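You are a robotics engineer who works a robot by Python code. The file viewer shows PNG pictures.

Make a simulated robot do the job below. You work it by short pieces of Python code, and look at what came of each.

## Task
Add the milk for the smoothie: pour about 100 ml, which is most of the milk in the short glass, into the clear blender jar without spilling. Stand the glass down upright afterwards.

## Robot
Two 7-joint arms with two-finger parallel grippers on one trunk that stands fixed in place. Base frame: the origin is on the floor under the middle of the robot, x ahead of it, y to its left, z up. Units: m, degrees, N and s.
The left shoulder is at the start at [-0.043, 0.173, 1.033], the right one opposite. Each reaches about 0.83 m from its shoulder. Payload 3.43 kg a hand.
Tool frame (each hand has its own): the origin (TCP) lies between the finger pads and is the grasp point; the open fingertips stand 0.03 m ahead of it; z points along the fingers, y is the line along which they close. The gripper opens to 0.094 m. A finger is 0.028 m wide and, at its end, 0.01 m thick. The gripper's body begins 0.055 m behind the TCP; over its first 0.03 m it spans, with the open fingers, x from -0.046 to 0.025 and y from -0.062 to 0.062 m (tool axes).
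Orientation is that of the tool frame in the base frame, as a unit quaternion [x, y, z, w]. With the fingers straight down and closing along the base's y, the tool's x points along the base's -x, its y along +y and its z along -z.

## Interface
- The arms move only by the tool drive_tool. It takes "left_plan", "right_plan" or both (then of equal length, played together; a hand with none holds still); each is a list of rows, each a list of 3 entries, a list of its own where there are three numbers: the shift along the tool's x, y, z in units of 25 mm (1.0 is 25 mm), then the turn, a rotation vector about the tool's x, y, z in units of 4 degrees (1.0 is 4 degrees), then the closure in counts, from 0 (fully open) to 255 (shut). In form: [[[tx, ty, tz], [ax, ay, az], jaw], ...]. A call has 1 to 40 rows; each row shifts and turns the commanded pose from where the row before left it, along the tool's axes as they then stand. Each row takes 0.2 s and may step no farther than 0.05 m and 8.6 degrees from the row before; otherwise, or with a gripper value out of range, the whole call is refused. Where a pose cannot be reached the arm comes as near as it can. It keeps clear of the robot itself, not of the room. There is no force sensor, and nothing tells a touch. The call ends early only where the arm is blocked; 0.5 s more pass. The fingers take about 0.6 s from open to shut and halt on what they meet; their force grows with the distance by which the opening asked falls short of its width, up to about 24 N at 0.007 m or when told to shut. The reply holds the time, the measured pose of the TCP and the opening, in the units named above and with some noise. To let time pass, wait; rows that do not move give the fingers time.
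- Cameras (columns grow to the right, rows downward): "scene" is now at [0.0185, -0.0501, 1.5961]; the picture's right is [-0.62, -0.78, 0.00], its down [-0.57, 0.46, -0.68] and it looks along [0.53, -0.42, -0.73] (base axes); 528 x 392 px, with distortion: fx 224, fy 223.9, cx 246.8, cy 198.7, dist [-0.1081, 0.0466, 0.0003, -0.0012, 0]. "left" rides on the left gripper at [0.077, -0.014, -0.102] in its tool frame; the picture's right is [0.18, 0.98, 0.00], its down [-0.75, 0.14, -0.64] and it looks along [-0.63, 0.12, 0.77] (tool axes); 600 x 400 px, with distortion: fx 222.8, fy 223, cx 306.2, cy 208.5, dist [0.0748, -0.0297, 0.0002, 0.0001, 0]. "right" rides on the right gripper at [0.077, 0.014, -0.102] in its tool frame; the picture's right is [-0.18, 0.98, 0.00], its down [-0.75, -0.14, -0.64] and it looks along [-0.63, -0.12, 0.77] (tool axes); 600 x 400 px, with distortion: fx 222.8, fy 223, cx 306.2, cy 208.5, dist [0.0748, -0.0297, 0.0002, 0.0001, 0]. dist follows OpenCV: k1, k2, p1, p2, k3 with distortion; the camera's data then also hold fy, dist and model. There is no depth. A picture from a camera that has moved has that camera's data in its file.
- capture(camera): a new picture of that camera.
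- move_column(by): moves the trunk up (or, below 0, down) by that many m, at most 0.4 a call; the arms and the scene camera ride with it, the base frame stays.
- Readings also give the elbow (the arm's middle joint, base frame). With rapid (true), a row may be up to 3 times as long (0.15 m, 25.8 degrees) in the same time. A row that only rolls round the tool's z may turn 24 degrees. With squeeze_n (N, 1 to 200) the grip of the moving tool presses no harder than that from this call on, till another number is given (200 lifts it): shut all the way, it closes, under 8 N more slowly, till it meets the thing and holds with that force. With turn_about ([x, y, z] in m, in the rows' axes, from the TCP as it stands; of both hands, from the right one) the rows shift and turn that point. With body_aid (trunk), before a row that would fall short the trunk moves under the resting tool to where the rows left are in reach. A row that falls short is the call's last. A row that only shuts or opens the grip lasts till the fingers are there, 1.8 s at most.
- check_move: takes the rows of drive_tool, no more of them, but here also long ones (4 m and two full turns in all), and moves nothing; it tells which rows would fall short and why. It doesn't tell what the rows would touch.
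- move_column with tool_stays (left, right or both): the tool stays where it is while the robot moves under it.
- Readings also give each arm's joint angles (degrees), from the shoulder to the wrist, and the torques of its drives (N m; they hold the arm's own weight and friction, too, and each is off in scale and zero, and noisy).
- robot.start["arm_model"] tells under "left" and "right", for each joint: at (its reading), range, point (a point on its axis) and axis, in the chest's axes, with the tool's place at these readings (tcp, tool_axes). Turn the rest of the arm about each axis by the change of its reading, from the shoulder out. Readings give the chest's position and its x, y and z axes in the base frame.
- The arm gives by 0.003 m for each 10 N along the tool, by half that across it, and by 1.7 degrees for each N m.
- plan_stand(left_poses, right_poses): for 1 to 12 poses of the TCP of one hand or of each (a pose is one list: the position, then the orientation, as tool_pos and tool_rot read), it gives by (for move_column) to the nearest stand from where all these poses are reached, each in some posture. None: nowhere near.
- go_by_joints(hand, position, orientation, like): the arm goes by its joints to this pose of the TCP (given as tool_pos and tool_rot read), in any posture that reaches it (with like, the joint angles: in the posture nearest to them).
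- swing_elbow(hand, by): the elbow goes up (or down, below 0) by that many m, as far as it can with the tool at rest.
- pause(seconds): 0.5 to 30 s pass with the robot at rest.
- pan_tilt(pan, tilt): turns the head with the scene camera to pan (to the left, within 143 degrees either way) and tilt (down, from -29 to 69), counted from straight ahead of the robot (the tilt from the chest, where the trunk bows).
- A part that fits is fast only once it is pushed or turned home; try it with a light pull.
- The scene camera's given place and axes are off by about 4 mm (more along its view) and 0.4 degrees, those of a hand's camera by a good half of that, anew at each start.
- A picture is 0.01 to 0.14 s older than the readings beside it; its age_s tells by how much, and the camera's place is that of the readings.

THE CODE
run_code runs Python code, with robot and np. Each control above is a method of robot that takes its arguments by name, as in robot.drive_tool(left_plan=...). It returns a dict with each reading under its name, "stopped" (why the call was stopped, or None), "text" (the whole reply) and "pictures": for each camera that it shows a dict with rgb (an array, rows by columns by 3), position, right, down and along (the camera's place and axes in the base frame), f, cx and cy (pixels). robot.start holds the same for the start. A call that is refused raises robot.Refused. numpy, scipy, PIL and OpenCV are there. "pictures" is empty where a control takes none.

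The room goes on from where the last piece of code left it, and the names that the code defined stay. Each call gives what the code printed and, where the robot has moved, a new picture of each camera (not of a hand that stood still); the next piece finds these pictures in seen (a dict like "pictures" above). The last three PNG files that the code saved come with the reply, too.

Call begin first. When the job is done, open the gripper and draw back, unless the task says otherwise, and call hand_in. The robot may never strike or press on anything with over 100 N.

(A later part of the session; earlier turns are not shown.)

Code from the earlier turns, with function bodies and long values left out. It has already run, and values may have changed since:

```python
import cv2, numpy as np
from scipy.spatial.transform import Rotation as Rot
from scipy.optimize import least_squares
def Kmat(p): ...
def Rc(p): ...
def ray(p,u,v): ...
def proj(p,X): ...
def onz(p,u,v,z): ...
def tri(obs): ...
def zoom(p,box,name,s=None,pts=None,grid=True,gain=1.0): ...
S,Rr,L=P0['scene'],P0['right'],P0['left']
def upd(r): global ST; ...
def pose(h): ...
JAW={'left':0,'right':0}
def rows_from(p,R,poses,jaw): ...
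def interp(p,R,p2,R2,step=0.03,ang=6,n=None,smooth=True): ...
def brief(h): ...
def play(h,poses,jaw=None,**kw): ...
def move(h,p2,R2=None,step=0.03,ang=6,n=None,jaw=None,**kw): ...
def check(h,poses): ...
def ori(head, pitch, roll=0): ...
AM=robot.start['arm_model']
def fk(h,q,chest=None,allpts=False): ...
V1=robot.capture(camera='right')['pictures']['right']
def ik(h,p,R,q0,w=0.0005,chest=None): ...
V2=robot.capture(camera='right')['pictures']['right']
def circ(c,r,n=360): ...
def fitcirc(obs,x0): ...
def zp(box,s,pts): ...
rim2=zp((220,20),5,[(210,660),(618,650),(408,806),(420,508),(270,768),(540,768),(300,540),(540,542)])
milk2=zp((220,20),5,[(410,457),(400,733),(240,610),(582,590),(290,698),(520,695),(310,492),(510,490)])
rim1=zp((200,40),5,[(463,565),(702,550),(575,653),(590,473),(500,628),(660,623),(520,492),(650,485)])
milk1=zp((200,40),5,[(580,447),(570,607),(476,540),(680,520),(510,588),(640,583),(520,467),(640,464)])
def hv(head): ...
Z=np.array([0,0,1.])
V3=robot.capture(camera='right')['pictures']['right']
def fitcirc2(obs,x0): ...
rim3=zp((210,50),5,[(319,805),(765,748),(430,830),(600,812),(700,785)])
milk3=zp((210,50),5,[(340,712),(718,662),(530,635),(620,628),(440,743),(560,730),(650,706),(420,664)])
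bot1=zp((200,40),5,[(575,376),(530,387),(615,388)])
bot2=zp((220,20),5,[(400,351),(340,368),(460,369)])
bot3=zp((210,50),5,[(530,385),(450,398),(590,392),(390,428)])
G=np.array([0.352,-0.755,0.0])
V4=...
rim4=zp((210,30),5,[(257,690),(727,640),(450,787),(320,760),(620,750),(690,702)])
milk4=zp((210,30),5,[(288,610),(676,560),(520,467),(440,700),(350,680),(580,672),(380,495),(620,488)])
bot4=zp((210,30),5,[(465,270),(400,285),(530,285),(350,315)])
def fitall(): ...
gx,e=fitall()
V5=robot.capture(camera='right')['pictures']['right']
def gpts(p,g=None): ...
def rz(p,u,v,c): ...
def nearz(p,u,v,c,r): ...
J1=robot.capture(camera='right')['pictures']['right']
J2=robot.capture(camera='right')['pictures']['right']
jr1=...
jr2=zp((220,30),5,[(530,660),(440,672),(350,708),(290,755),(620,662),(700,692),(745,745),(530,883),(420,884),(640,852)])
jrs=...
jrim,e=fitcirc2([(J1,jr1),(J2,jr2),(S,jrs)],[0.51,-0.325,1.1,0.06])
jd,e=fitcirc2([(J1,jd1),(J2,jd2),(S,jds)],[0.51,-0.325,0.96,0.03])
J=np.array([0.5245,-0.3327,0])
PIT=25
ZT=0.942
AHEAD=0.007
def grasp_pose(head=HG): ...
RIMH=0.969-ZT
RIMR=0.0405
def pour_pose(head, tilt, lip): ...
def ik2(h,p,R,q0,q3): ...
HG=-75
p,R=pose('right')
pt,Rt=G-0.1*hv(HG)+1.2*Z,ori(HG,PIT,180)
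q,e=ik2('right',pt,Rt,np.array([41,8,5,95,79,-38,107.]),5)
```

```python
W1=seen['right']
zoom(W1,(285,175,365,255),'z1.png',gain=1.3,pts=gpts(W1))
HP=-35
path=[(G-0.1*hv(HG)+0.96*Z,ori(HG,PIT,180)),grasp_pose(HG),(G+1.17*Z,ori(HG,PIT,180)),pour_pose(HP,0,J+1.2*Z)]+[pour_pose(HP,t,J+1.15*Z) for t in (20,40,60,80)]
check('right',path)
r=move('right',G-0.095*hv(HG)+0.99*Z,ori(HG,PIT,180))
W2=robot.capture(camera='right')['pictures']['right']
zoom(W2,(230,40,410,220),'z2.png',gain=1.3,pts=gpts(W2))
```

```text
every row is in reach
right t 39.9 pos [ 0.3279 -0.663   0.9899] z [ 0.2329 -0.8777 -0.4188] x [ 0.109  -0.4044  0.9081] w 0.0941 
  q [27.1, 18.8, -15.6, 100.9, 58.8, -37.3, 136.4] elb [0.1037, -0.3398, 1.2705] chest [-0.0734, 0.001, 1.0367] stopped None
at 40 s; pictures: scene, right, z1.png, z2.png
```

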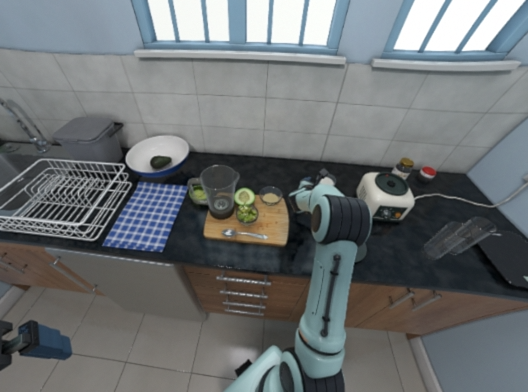

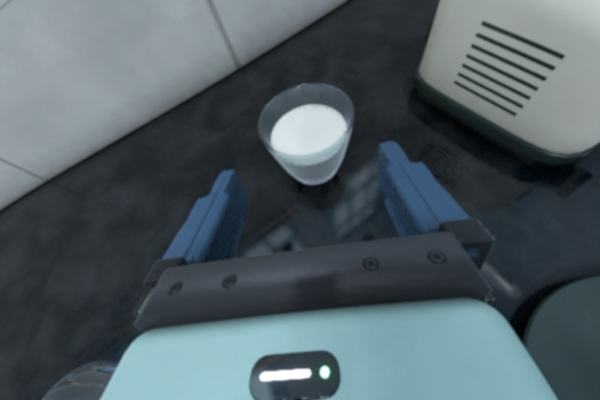

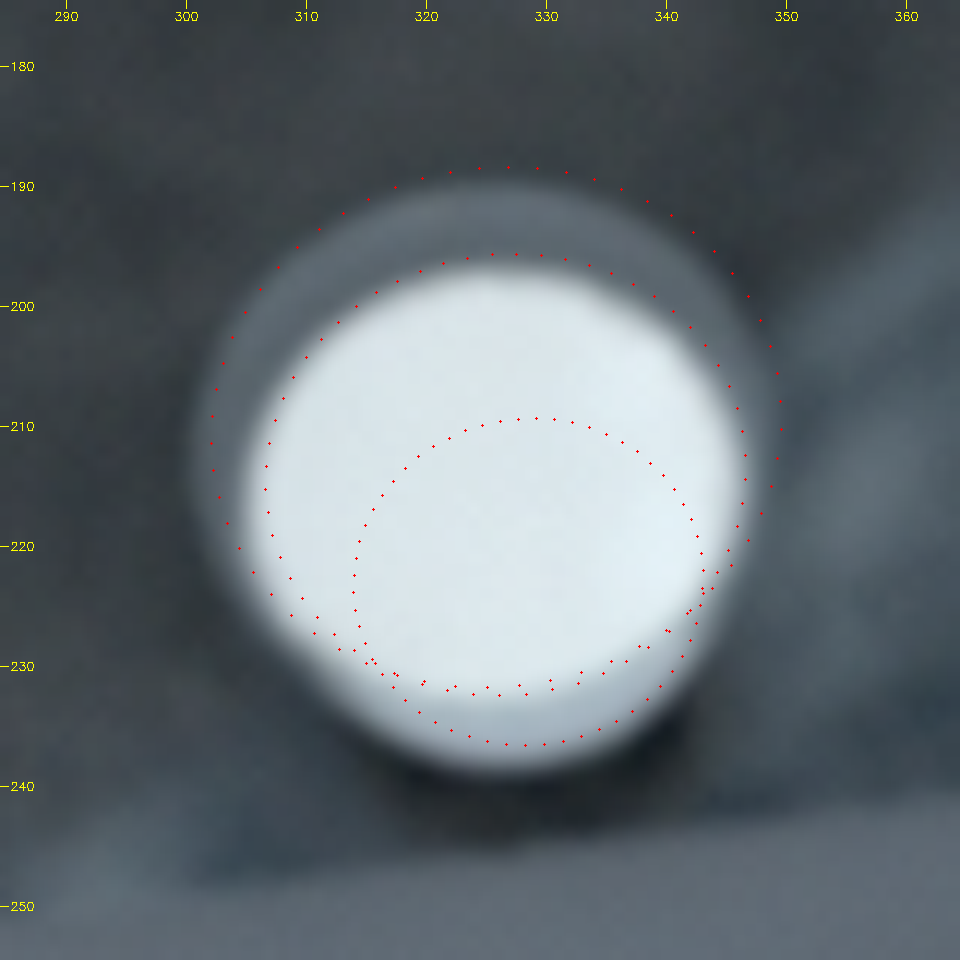

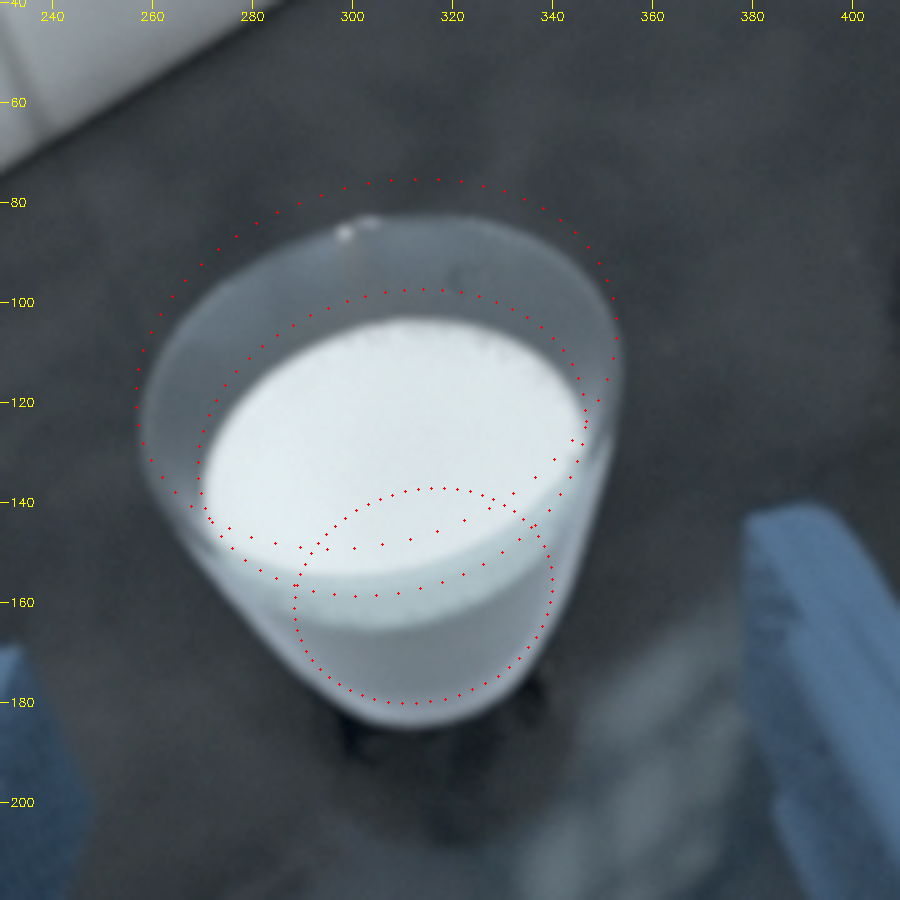

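```python
rimW1=zp((285,175),12,[(190,440),(500,182),(780,410),(280,262),(700,255),(500,697),(400,682)])
milkW1=zp((285,175),12,[(243,490),(490,264),(742,470),(320,332),(660,330)])
rimW2=zp((230,40),5,[(139,425),(430,214),(624,360),(230,280),(560,246),(340,575),(450,557),(250,556),(530,505)])
milkW2=zp((230,40),5,[(203,490),(420,318),(587,435),(280,366),(530,350),(370,629),(470,608),(290,607)])
botW2=zp((230,40),5,[(410,729),(360,716),(480,712)])
rim5=zp((250,130),7,[(184,622),(783,535),(330,625),(600,585)])
milk5=zp((250,130),7,[(460,428),(470,449),(200,474),(722,396)])
bot5=zp((250,130),7,[(480,17),(330,45),(570,20)])
rimJ2=zp((110,160),15,[(268,610),(932,680),(700,752),(440,712)]); milkJ2=zp((110,160),15,[(550,427),(720,645),(358,495),(905,560)]); botJ2=zp((110,160),15,[(620,192),(800,238)])
RIM=[(V1,rim1),(V2,rim2),(V3,rim3),(V4,rim4),(V5,rim5),(W1,rimW1),(W2,rimW2),(J2,rimJ2)]
MILK=[(V1,milk1),(V2,milk2),(V3,milk3),(V4,milk4),(V5,milk5),(W1,milkW1),(W2,milkW2),(J2,milkJ2)]
BOT=[(V1,bot1),(V2,bot2),(V3,bot3),(V4,bot4),(V5,bot5),(W2,botW2),(J2,botJ2)]
def corr(p,k):
    q=dict(p); R=Rc(p); q['position']=np.array(p['position'])+R@k[:3]; R2=R@Rot.from_rotvec(k[3:6]).as_matrix()
    q['right'],q['down'],q['along']=R2.T; return q
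def cres(p,c3,r,pts):
    c=proj(p,circ(c3,r,721)); res=[]
    for q in pts:
        d=np.linalg.norm(c-np.array(q),axis=1); i=min(max(d.argmin(),1),719)
        t=c[i+1]-c[i-1]; t/=np.linalg.norm(t); e=np.array(q)-c[i]; res.append(t[0]*e[1]-t[1]*e[0])
    return res
def fb(x):
    k=x[12:18]-1; ks=x[18:24]-1; res=[]
    for (z,r),obs in zip([(x[2],x[3]),(x[4],x[5]),(x[6],x[7])],[RIM,MILK,BOT]):
        for p,pts in obs: res+=cres(corr(p,k),[x[0],x[1],z],r,pts)
    for p,pts,kk in [(J1,jr1,k),(J2,jr2,k),(S,jrs,ks)]: res+=cres(corr(p,kk),x[8:11],x[11],pts)
    return np.r_[res,k[:3]/0.0025*1.5,k[3:]/0.0045*1.5,ks[:3]/0.004*1.5,ks[3:]/0.007*1.5]
s=least_squares(fb,np.r_[gx,jrim,np.ones(12)],x_scale=0.01,diff_step=1e-5)
gx2=s.x[:8];jr2f=s.x[8:12];KR=s.x[12:18]-1;KS=s.x[18:24]-1
print(gx2,jr2f,KR,KS,np.std(s.fun))
cov=np.linalg.inv(s.jac.T@s.jac);print(np.sqrt(np.diag(cov)))
W2c=corr(W2,KR)
zoom(W2c,(230,40,410,220),'z2.png',gain=1.3,pts=gpts(W2c,gx2))
for V,box,sc,pts in [(V5,(250,130),7,[(200,112),(188,180),(176,270),(174,350),(179,470),(182,560),(184,625),(612,45),(650,120),(695,220),(722,300),(750,400),(770,480),(783,538)]),(V3,(260,110),8,[(180,245),(152,330),(133,430),(121,540),(110,680),(106,810),(620,192),(665,275),(712,370),(752,480),(797,600),(826,715)])]:
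    print([rz(corr(V,KR),*q,gx2[:2]) for q in zp(box,sc,pts)])
```

```text
[ 0.3517 -0.7536  0.9678  0.0407  0.9487  0.0359  0.9027  0.0292] [ 0.5243 -0.3326  1.0903  0.0612] [-0.0015 -0.0024 -0.0026 -0.003   0.0052  0.0024] [ 0.0013  0.0001  0.0002 -0.0003  0.003   0.0003] 0.6964325061178627
[0.0002 0.0004 0.0005 0.0002 0.0004 0.0002 0.0006 0.0006 0.0009 0.0007
 0.0009 0.0004 0.0004 0.0006 0.001  0.0015 0.0015 0.0019 0.0023 0.0022
 0.0026 0.003  0.0032 0.0046]
[(0.0282, 0.9018), (0.0312, 0.9104), (0.0346, 0.922), (0.0365, 0.9324), (0.0383, 0.9481), (0.0397, 0.96), (0.0407, 0.9685), (0.0271, 0.9019), (0.0306, 0.9124), (0.0345, 0.9262), (0.0365, 0.937), (0.0382, 0.9504), (0.0393, 0.961), (0.0399, 0.9687)]
[(0.0269, 0.897), (0.0314, 0.908), (0.0349, 0.9207), (0.0376, 0.9345), (0.0405, 0.9514), (0.0424, 0.9667), (0.0274, 0.8989), (0.0312, 0.9107), (0.0348, 0.9237), (0.0373, 0.938), (0.0401, 0.953), (0.0411, 0.9667)]
at 40 s; pictures: z2.png
```

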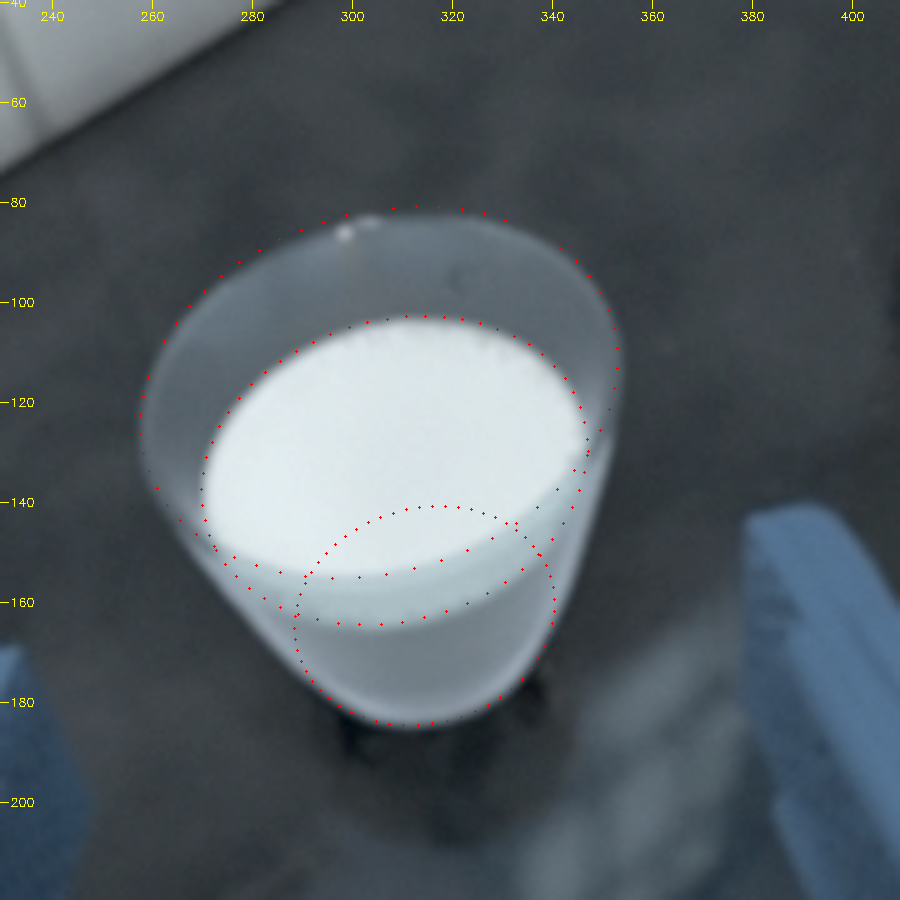

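```python
G=np.array([gx2[0],gx2[1],0]); J=np.array([jr2f[0],jr2f[1],0]); JZ=jr2f[2]; ZT=0.940; RIMH=0.9675-ZT
LO=(np.array([0.505,-0.135,1.11]),ori(-85,36))
mid=(np.array([0.45,-0.02,1.20]),ori(-60,55))
r=check('left',[mid,LO])
if 'every row is in reach' in r['text']:
    move('left',*mid); move('left',*LO)
    L1=robot.capture(camera='left')['pictures']['left']
    zoom(L1,(220,60,400,240),'z.png',gain=1.3,pts=np.r_[proj(L1,circ(jr2f[:3],jr2f[3],60)),proj(L1,circ([J[0],J[1],jd[2]-0.002],jd[3],60))])
```

```text
every row is in reach
left t 44.0 pos [ 0.451  -0.0205  1.2023] z [ 0.2885 -0.4965 -0.8187] x [-0.4103  0.7084 -0.5743] w 0.094 
  q [5.2, 31.0, 59.4, 66.2, -35.0, 72.2, -17.8] elb [0.1666, 0.2543, 1.2659] chest [-0.0734, 0.001, 1.0367] stopped None
left t 46.2 pos [ 0.5026 -0.133   1.108 ] z [ 0.0686 -0.8045 -0.5899] x [-0.0539  0.5875 -0.8074] w 0.094 
  q [1.3, 57.8, 65.7, 53.9, -31.5, 62.0, -48.2] elb [0.2537, 0.2017, 1.1575] chest [-0.0735, 0.001, 1.0367] stopped None
at 46 s; pictures: scene, left, z.png
```

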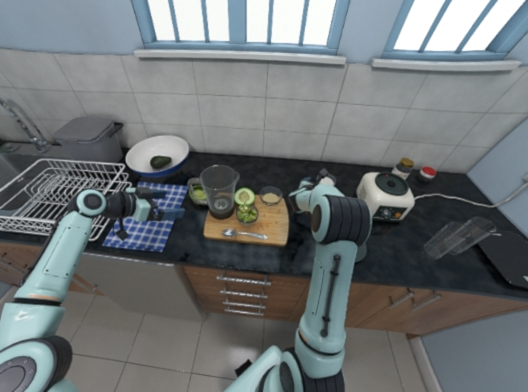

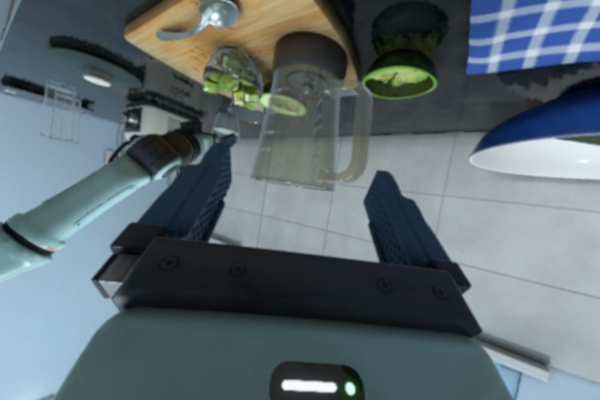

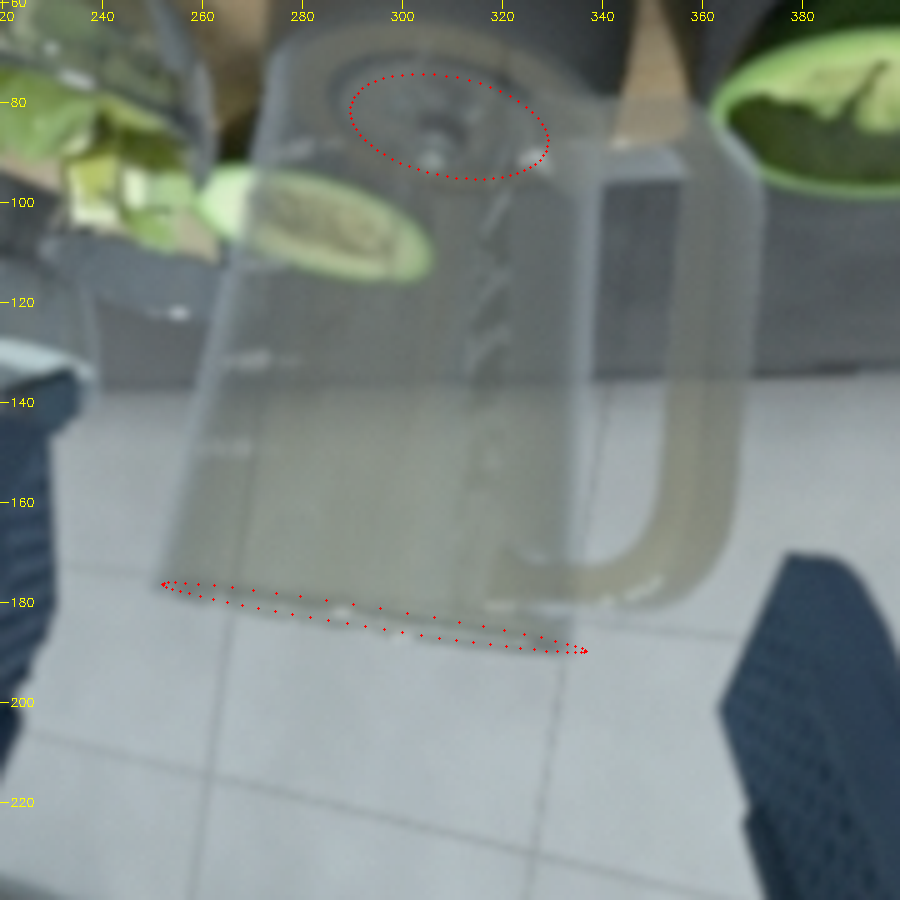

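```python
Rg=ori(HG,PIT,180)
r=move('right',G-0.09*hv(HG)+0.945*Z,Rg,step=0.015)
r=move('right',G-0.055*hv(HG)+0.942*Z,Rg,step=0.01)
W3=corr(robot.capture(camera='right')['pictures']['right'],KR)
zoom(W3,(190,70,450,270),'z.png',gain=1.3,pts=gpts(W3,gx2))
p,R=pose('right');print('glass in tool',R.inv().apply(G+0.9675*Z-p))
```

```text
right t 47.6 pos [ 0.3287 -0.6662  0.9454] z [ 0.2367 -0.8709 -0.4308] x [ 0.1125 -0.4158  0.9024] w 0.0941 
  q [29.8, 24.3, -14.9, 100.6, 52.1, -38.2, 145.0] elb [0.1208, -0.3535, 1.2453] chest [-0.0734, 0.001, 1.0367] stopped None
right t 49.2 pos [ 0.337  -0.6999  0.9411] z [ 0.2384 -0.8743 -0.4227] x [ 0.1057 -0.4093  0.9063] w 0.0941 
  q [32.3, 28.3, -15.5, 92.7, 52.9, -33.9, 143.6] elb [0.1307, -0.3665, 1.2289] chest [-0.0734, 0.001, 1.0367] stopped None
glass in tool [ 0.0475 -0.0003  0.0393]
at 49 s; pictures: scene, right, z.png
```

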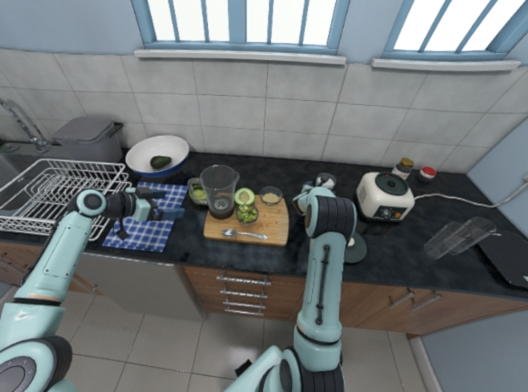

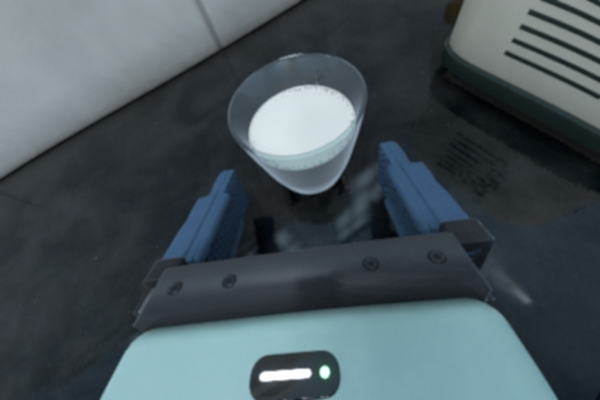

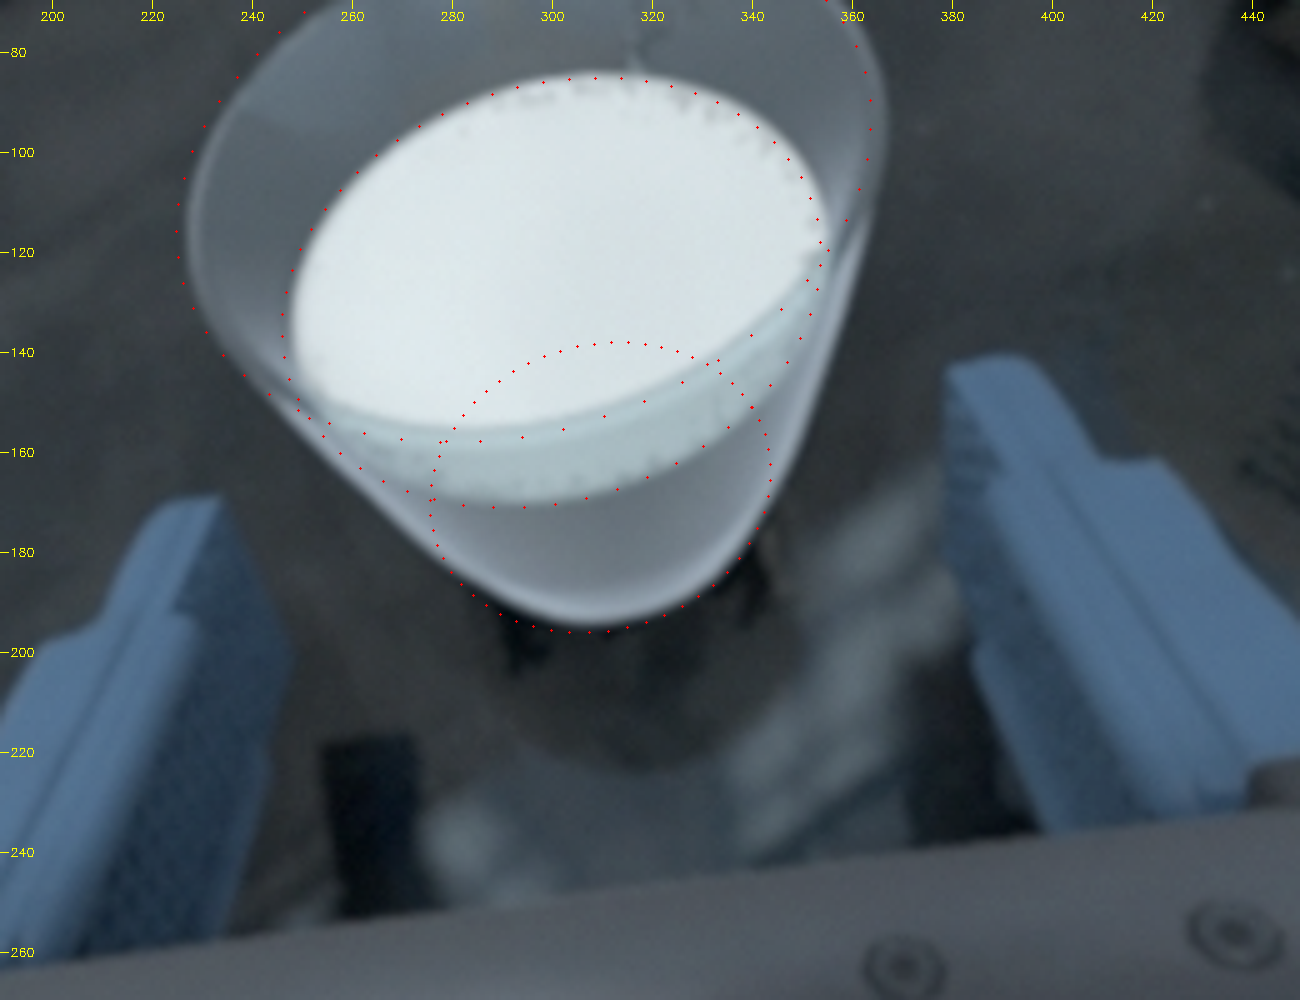

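```python
AHEAD=0.005
G=G+0.0007*hv(HG-90)
r=move('right',*grasp_pose(HG),step=0.008)
W4=corr(robot.capture(camera='right')['pictures']['right'],KR)
zoom(W4,(150,60,450,290),'z.png',gain=1.3,pts=gpts(W4,gx2))
p,R=pose('right');print('glass in tool',R.inv().apply(G+0.9675*Z-p))
```

```text
right t 51.6 pos [ 0.3487 -0.7502  0.9403] z [ 0.235 -0.878 -0.417] x [ 0.1092 -0.4025  0.9089] w 0.0941 
  q [35.5, 34.8, -17.2, 78.7, 59.6, -26.6, 136.1] elb [0.1407, -0.3799, 1.198] chest [-0.0734, 0.001, 1.0367] stopped None
glass in tool [ 0.0264 -0.0012 -0.0076]
at 52 s; pictures: scene, right, z.png
```

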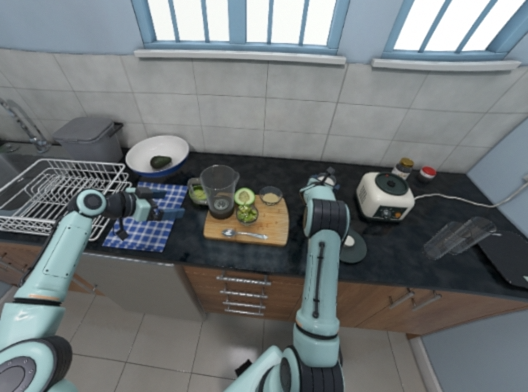

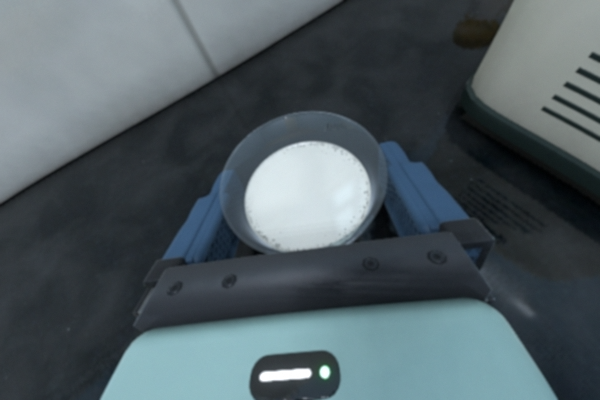

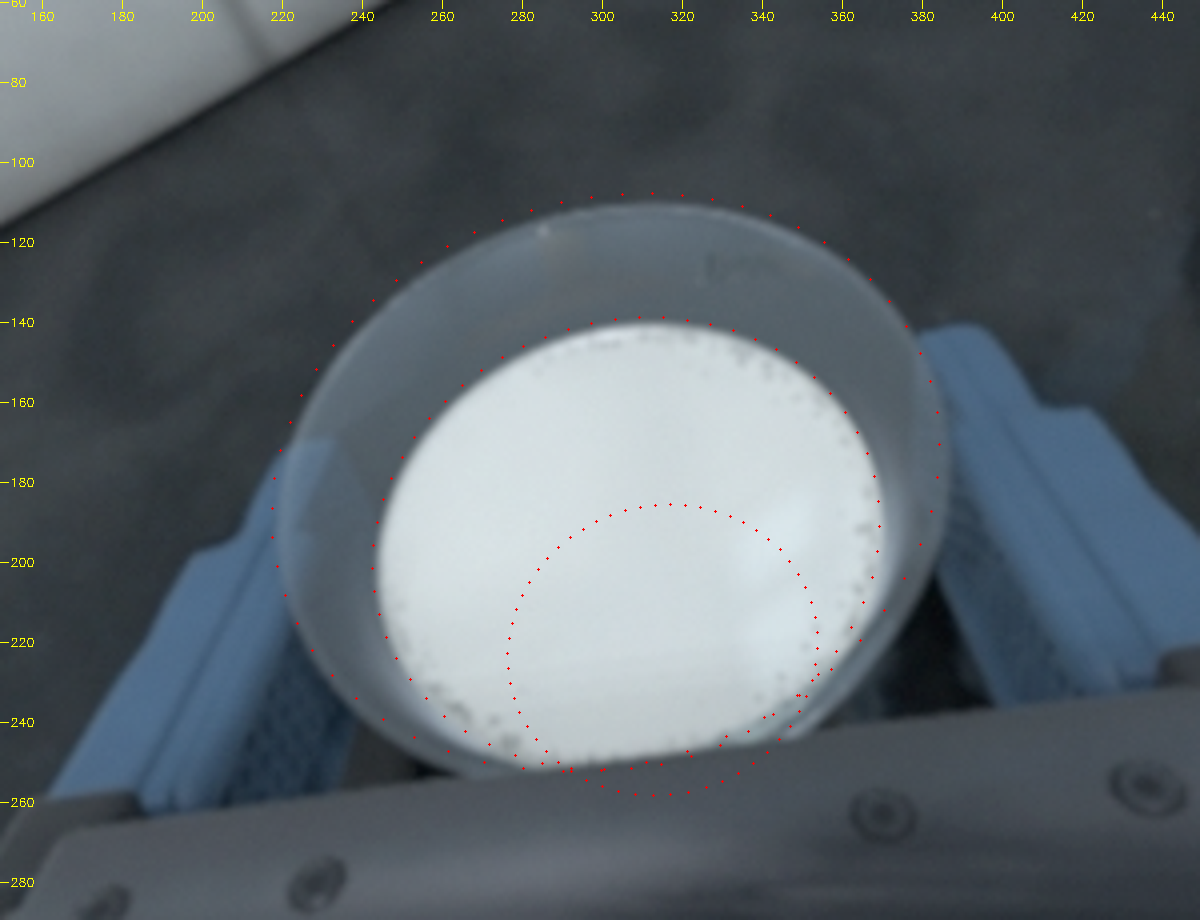

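```python
z3=[0,0,0]
r=upd(robot.drive_tool(right_plan=[[z3,z3,c] for c in (15,30,42,54,66,90,255,255)],squeeze_n=20)); JAW['right']=255
brief('right'); PG,RG=pose('right')
W5=corr(robot.capture(camera='right')['pictures']['right'],KR)
zoom(W5,(150,60,450,290),'z.png',gain=1.3,pts=gpts(W5,gx2))
```

```text
right t 54.3 pos [ 0.3489 -0.7502  0.9403] z [ 0.2341 -0.8757 -0.4224] x [ 0.1167 -0.406   0.9064] w 0.0804 
  q [35.3, 34.9, -17.5, 78.4, 60.8, -26.2, 134.8] elb [0.1443, -0.3799, 1.1992] chest [-0.0734, 0.001, 1.0367] stopped None
at 54 s; pictures: scene, right, z.png
```

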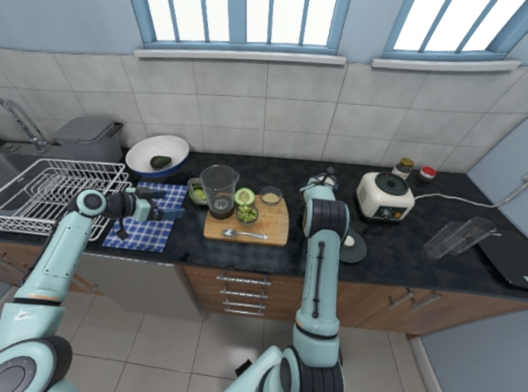

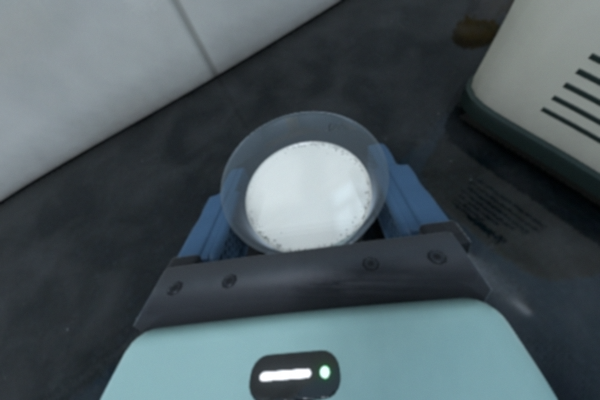

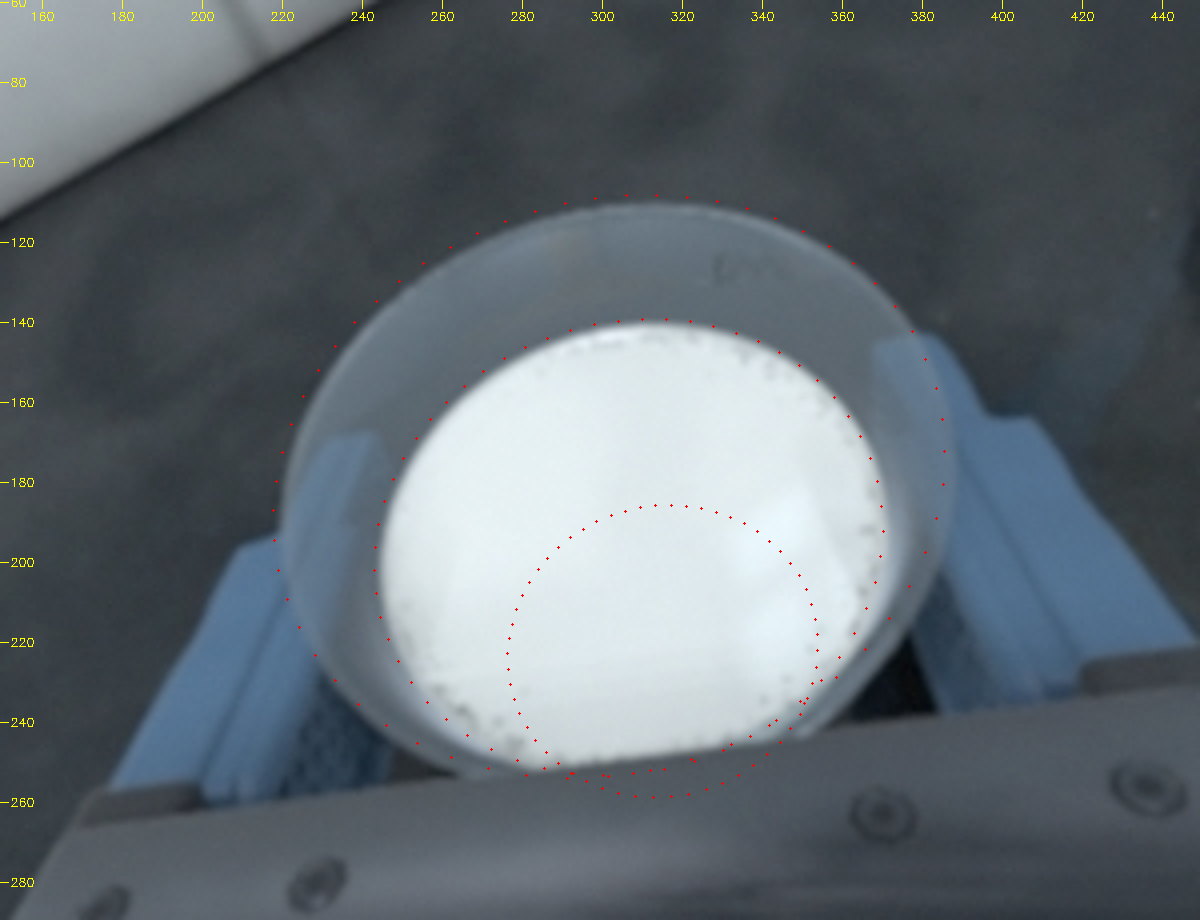

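```python
r=move('right',PG+0.03*Z,Rg,n=8)
r=upd(robot.pause(seconds=1.0))
W6=corr(robot.capture(camera='right')['pictures']['right'],KR)
zoom(W6,(150,60,450,290),'z.png',gain=1.3,pts=gpts(W5,gx2))
```

```text
right t 56.2 pos [ 0.3499 -0.7499  0.9699] z [ 0.2295 -0.8778 -0.4205] x [ 0.1064 -0.4068  0.9073] w 0.08 
  q [33.9, 31.7, -18.4, 78.3, 67.0, -25.3, 128.2] elb [0.137, -0.3712, 1.2121] chest [-0.0734, 0.0008, 1.0367] stopped None
at 57 s; pictures: scene, right, z.png
```

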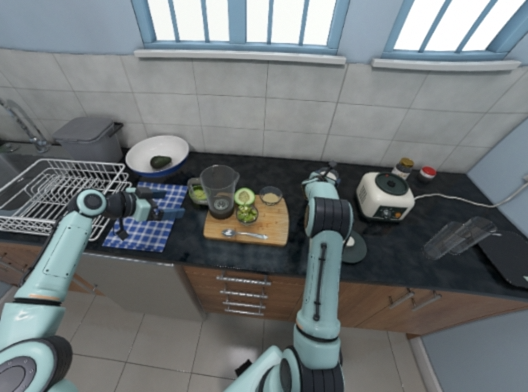

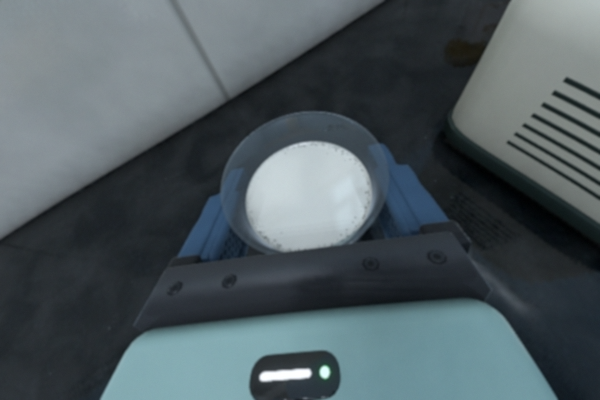

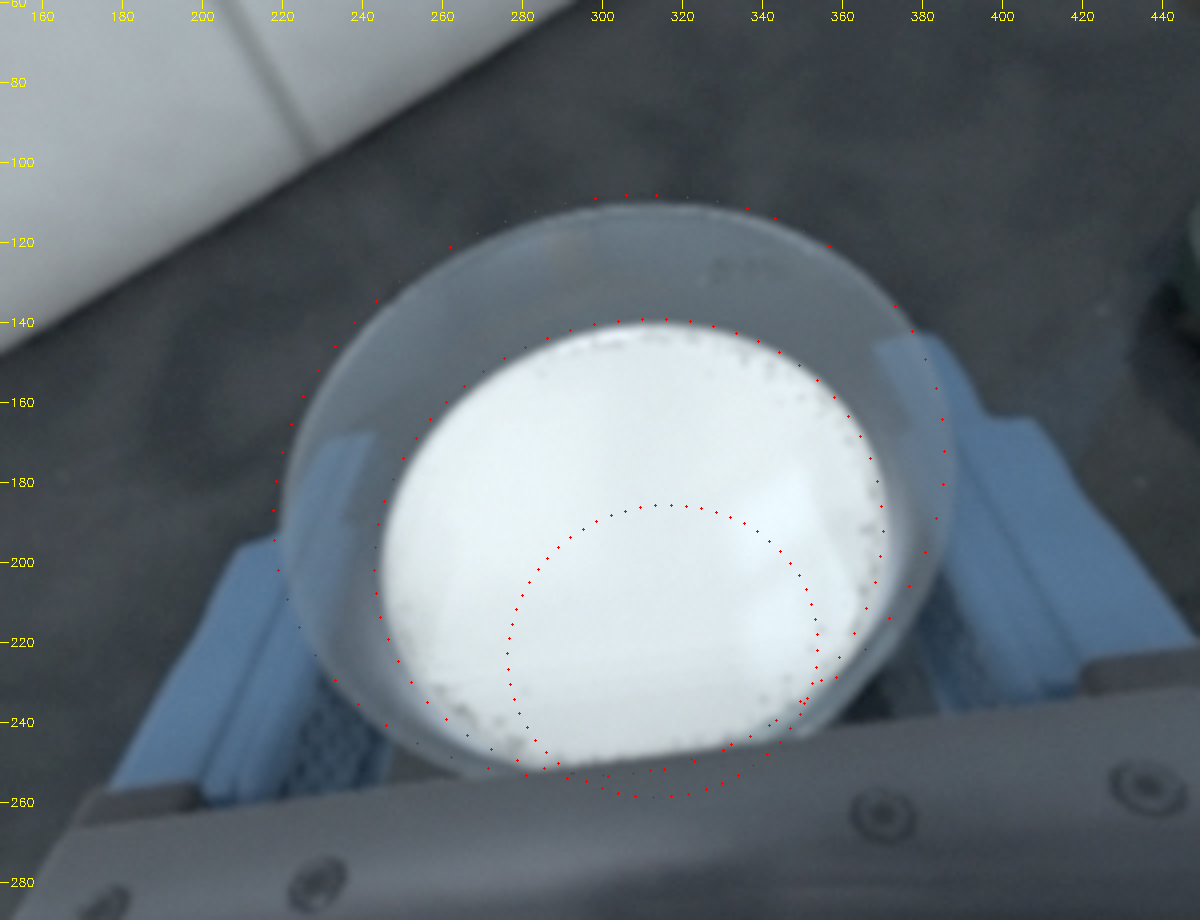

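```python
# inner profile, h above the glass's foot
hs=np.array([0.008,0.0115,0.022,0.035,0.049,0.060,0.0675]); ri=np.array([0.0272,0.0283,0.0318,0.0342,0.036,0.037,0.0378])
def vol(level_at_lip,tilt,h0=0.008,sc=1.0):
    # volume under the plane through the lip point lowered by level_at_lip
    h=np.linspace(h0,0.0675,600); r=np.interp(h,hs,ri)*sc; t=np.radians(tilt)
    if tilt==0: A=np.pi*r*r*(h<0.0675+level_at_lip)
    else:
        u=ri[-1]*sc+((h-0.0675)*np.cos(t)-level_at_lip)/np.sin(t); u=np.clip(u/r,-1,1)
        A=r*r*(np.arccos(u)-u*np.sqrt(1-u*u))
    return A.mean()*(0.0675-h0)*1e6
for h0 in(0.006,0.008,0.010):
    V0=vol(0.0487-0.0675,0,h0); print('h0',h0,'V0',round(V0,1),[(t,round(V0-vol(0,t,h0)),round(V0-vol(0.002,t,h0))) for t in (25,30,40,50,55,58,60,62,64,66,70)])
# points of glass and hand in the tool frame
ro=np.array([0.027,0.030,0.0346,0.037,0.039,0.040,0.0407]); ho=np.array([0,0.008,0.022,0.035,0.049,0.06,0.0675])
Gw=np.concatenate([circ([G[0],G[1],0.9+h],np.interp(h,ho,ro),36) for h in np.linspace(0,0.0675,15)])
Gt=RG.inv().apply(Gw-PG)
def boxpts(x,y,z,n=8): return np.array(np.meshgrid(np.linspace(*x,n),np.linspace(*y,n),np.linspace(*z,n))).reshape(3,-1).T
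Ht=np.r_[boxpts((-.014,.014),(.04,.051),(0,.03)),boxpts((-.014,.014),(-.051,-.04),(0,.03)),boxpts((-.016,.016),(.04,.06),(-.055,.01)),boxpts((-.016,.016),(-.06,-.04),(-.055,.01)),boxpts((-.046,.025),(-.062,.062),(-.085,-.055),12),boxpts((-.05,.05),(-.065,.065),(-.2,-.085),12)]
def clear(p,R):
    out=[]
    for T in (Gt,Ht):
        X=R.apply(T)+p; rr=np.linalg.norm(X[:,:2]-J[:2],axis=1)
        dr=np.maximum(np.maximum(0.058-rr,rr-0.075),0); dz=np.maximum(X[:,2]-JZ,0); out.append(round(float(np.hypot(dr,dz).min()),3))
    return out
HP=-30
def lipat(t): return J+0.0*hv(HP+90)+(JZ+np.interp(t,[0,25,45,65,80],[0.090,0.075,0.060,0.048,0.045]))*Z
for t in(0,15,25,35,45,55,65,75): 
    p,R=pour_pose(HP,t,lipat(t)); print(t,p,clear(p,R),'right cam',p+R.apply([0.077,0.014,-0.102]))
r=move('right',G-0.02*hv(HG)+1.17*Z,Rg,n=22)
```

```text
h0 0.006 V0 140.1 [(25, -7, -16), (30, 9, 0), (40, 43, 34), (50, 79, 70), (55, 94, 86), (58, 102, 95), (60, 107, 100), (62, 112, 105), (64, 116, 110), (66, 120, 114), (70, 127, 122)]
h0 0.008 V0 135.6 [(25, -7, -16), (30, 9, 0), (40, 43, 34), (50, 78, 69), (55, 92, 84), (58, 100, 93), (60, 105, 98), (62, 109, 102), (64, 113, 107), (66, 117, 111), (70, 123, 118)]
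h0 0.01 V0 131.0 [(25, -6, -15), (30, 9, 0), (40, 43, 34), (50, 77, 69), (55, 91, 83), (58, 98, 91), (60, 102, 95), (62, 106, 100), (64, 110, 104), (66, 113, 108), (70, 120, 115)]
0 [ 0.4997 -0.3652  1.1528] [0.022, 0.038] right cam [ 0.4408 -0.3474  1.2657]
15 [ 0.4968 -0.3702  1.1552] [0.024, 0.031] right cam [ 0.4528 -0.3266  1.2679]
25 [ 0.4958 -0.372   1.1575] [0.023, 0.024] right cam [ 0.4614 -0.3117  1.2657]
35 [ 0.4955 -0.3725  1.1585] [0.021, 0.018] right cam [ 0.4702 -0.2964  1.259 ]
45 [ 0.4959 -0.3718  1.1595] [0.021, 0.012] right cam [ 0.479  -0.2813  1.2492]
55 [ 0.4971 -0.3698  1.1617] [0.025, 0.011] right cam [ 0.4874 -0.2667  1.2379]
65 [ 0.4989 -0.3666  1.1634] [0.031, 0.011] right cam [ 0.4953 -0.2531  1.2238]
75 [ 0.5014 -0.3622  1.1683] [0.039, 0.015] right cam [ 0.5023 -0.241   1.2111]
right t 62.1 pos [ 0.3457 -0.7346  1.1696] z [ 0.2289 -0.877  -0.4224] x [ 0.1086 -0.4083  0.9064] w 0.08 
  q [34.0, 16.1, -9.3, 66.2, 112.0, -33.4, 70.4] elb [0.0824, -0.3467, 1.2749] chest [-0.0733, 0.0008, 1.0367] stopped None
at 62 s; pictures: scene, right
```

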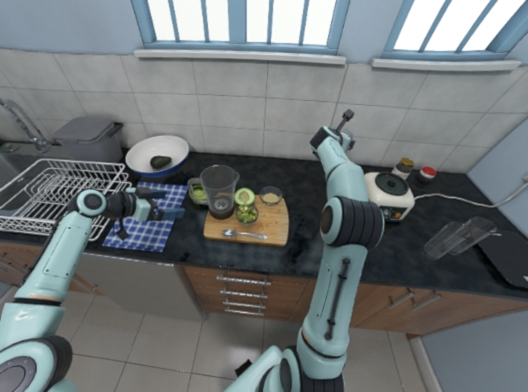

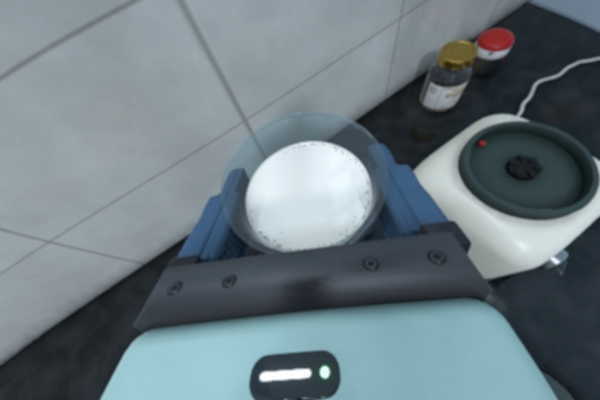

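```python
def lipat(t): return J+(JZ+np.interp(t,[0,25,45,60,80],[0.092,0.077,0.064,0.056,0.05]))*Z
tgt=pour_pose(HP,0,J+(JZ+0.11)*Z)
check('right',[tgt]+[pour_pose(HP,t,lipat(t)) for t in (0,20,40,60,70)])
p,R=pose('right')
ps=interp(p,Rg,*tgt,n=36)
r=play('right',ps);brief('right')
r=upd(robot.pause(seconds=1.0))
L2=robot.capture(camera='left')['pictures']['left']
p,R=pose('right')
zoom(L2,(180,60,400,260),'z.png',gain=1.3,pts=np.r_[proj(L2,circ(jr2f[:3],jr2f[3],60)),proj(L2,R.apply(Gt[-36:])+p),proj(L2,R.apply(Gt[:36])+p)])
```

```text
every row is in reach
right t 69.5 pos [ 0.4973 -0.3659  1.1754] z [ 0.7858 -0.4498 -0.4246] x [ 0.3648 -0.2173  0.9054] w 0.08 
  q [7.8, 3.1, 8.0, 99.5, 86.8, -32.7, 85.2] elb [0.0443, -0.2865, 1.3258] chest [-0.0733, 0.0009, 1.0367] stopped None
at 70 s; pictures: scene, right, z.png
```

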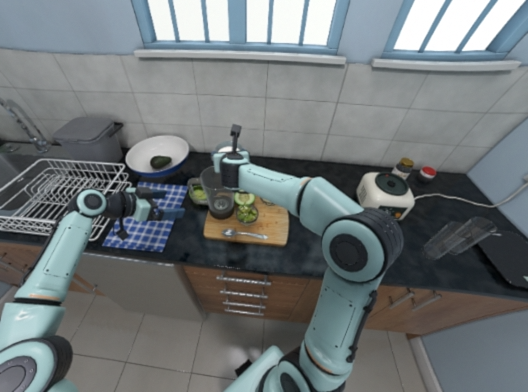

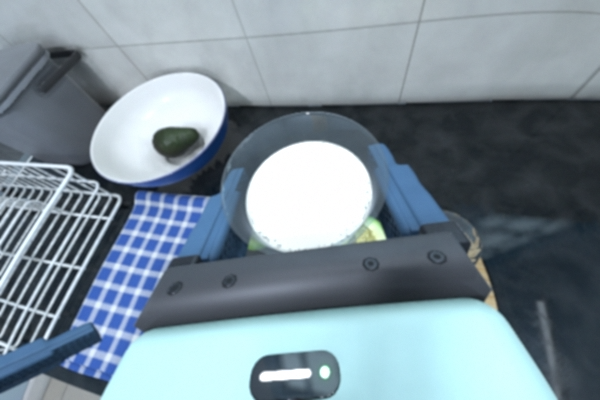

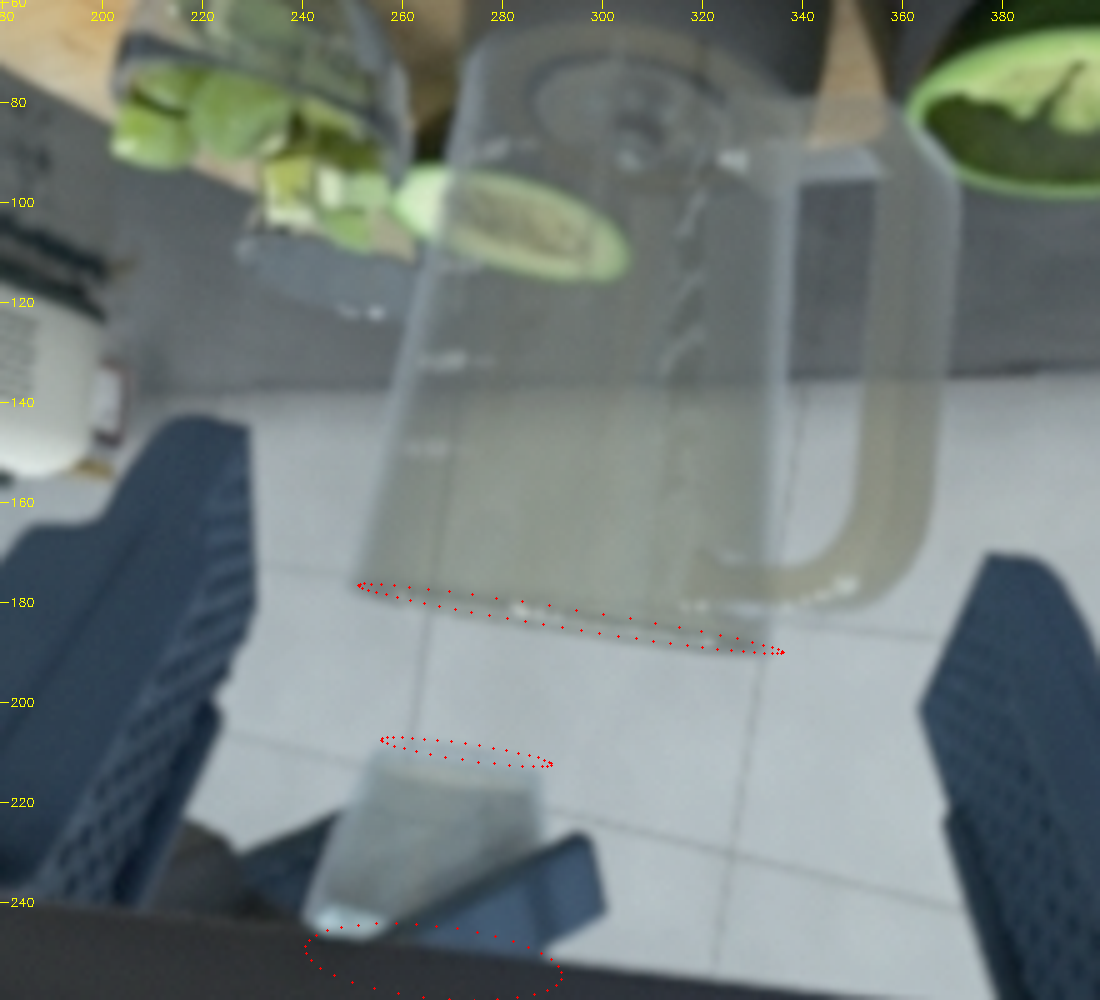

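```python
move('left',np.array([0.503,-0.133,1.118]),ori(-85,29))
p,R=pose('right')
ps=interp(p,R,*pour_pose(HP,0,lipat(0)),n=6)+[pour_pose(HP,t,lipat(t)) for t in 20*(0.5-0.5*np.cos(np.linspace(0,np.pi,15)[1:]))]
r=play('right',ps);brief('right')
def state():
    p,R=pose('right'); up=(R*RG.inv()).apply(Z); rim=R.apply(Gt[-36:])+p; lip=rim[rim[:,2].argmin()]
    print('tilt',round(np.degrees(np.arccos(up[2])),2),'dir',round(np.degrees(np.arctan2(up[1],up[0])),1),'lip-jar',lip-J-JZ*Z,'clear',clear(p,R))
state()
L3=robot.capture(camera='left')['pictures']['left']
p,R=pose('right')
zoom(L3,(180,20,400,260),'z.png',gain=1.3,pts=np.r_[proj(L3,circ(jr2f[:3],jr2f[3],60)),proj(L3,R.apply(Gt[-36:])+p),proj(L3,R.apply(Gt[:36])+p)])
```

```text
left t 71.5 pos [ 0.5033 -0.1332  1.1171] z [ 0.0796 -0.8711 -0.4846] x [-0.0433  0.4827 -0.8747] w 0.094 
  q [5.8, 58.6, 69.8, 58.4, -28.5, 56.2, -50.5] elb [0.2556, 0.2225, 1.148] chest [-0.0733, 0.0009, 1.0367] stopped None
right t 76.1 pos [ 0.4959 -0.369   1.1572] z [ 0.7148 -0.5786 -0.3928] x [0.5192 0.0627 0.8524] w 0.08 
  q [5.5, 6.7, 8.1, 100.8, 78.3, -44.1, 76.1] elb [0.0626, -0.2829, 1.3196] chest [-0.0733, 0.0009, 1.0367] stopped None
tilt 19.79 dir 60.8 lip-jar [-0.0042  0.0055  0.0784] clear [0.025, 0.028]
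at 76 s; pictures: scene, right, left, z.png
```

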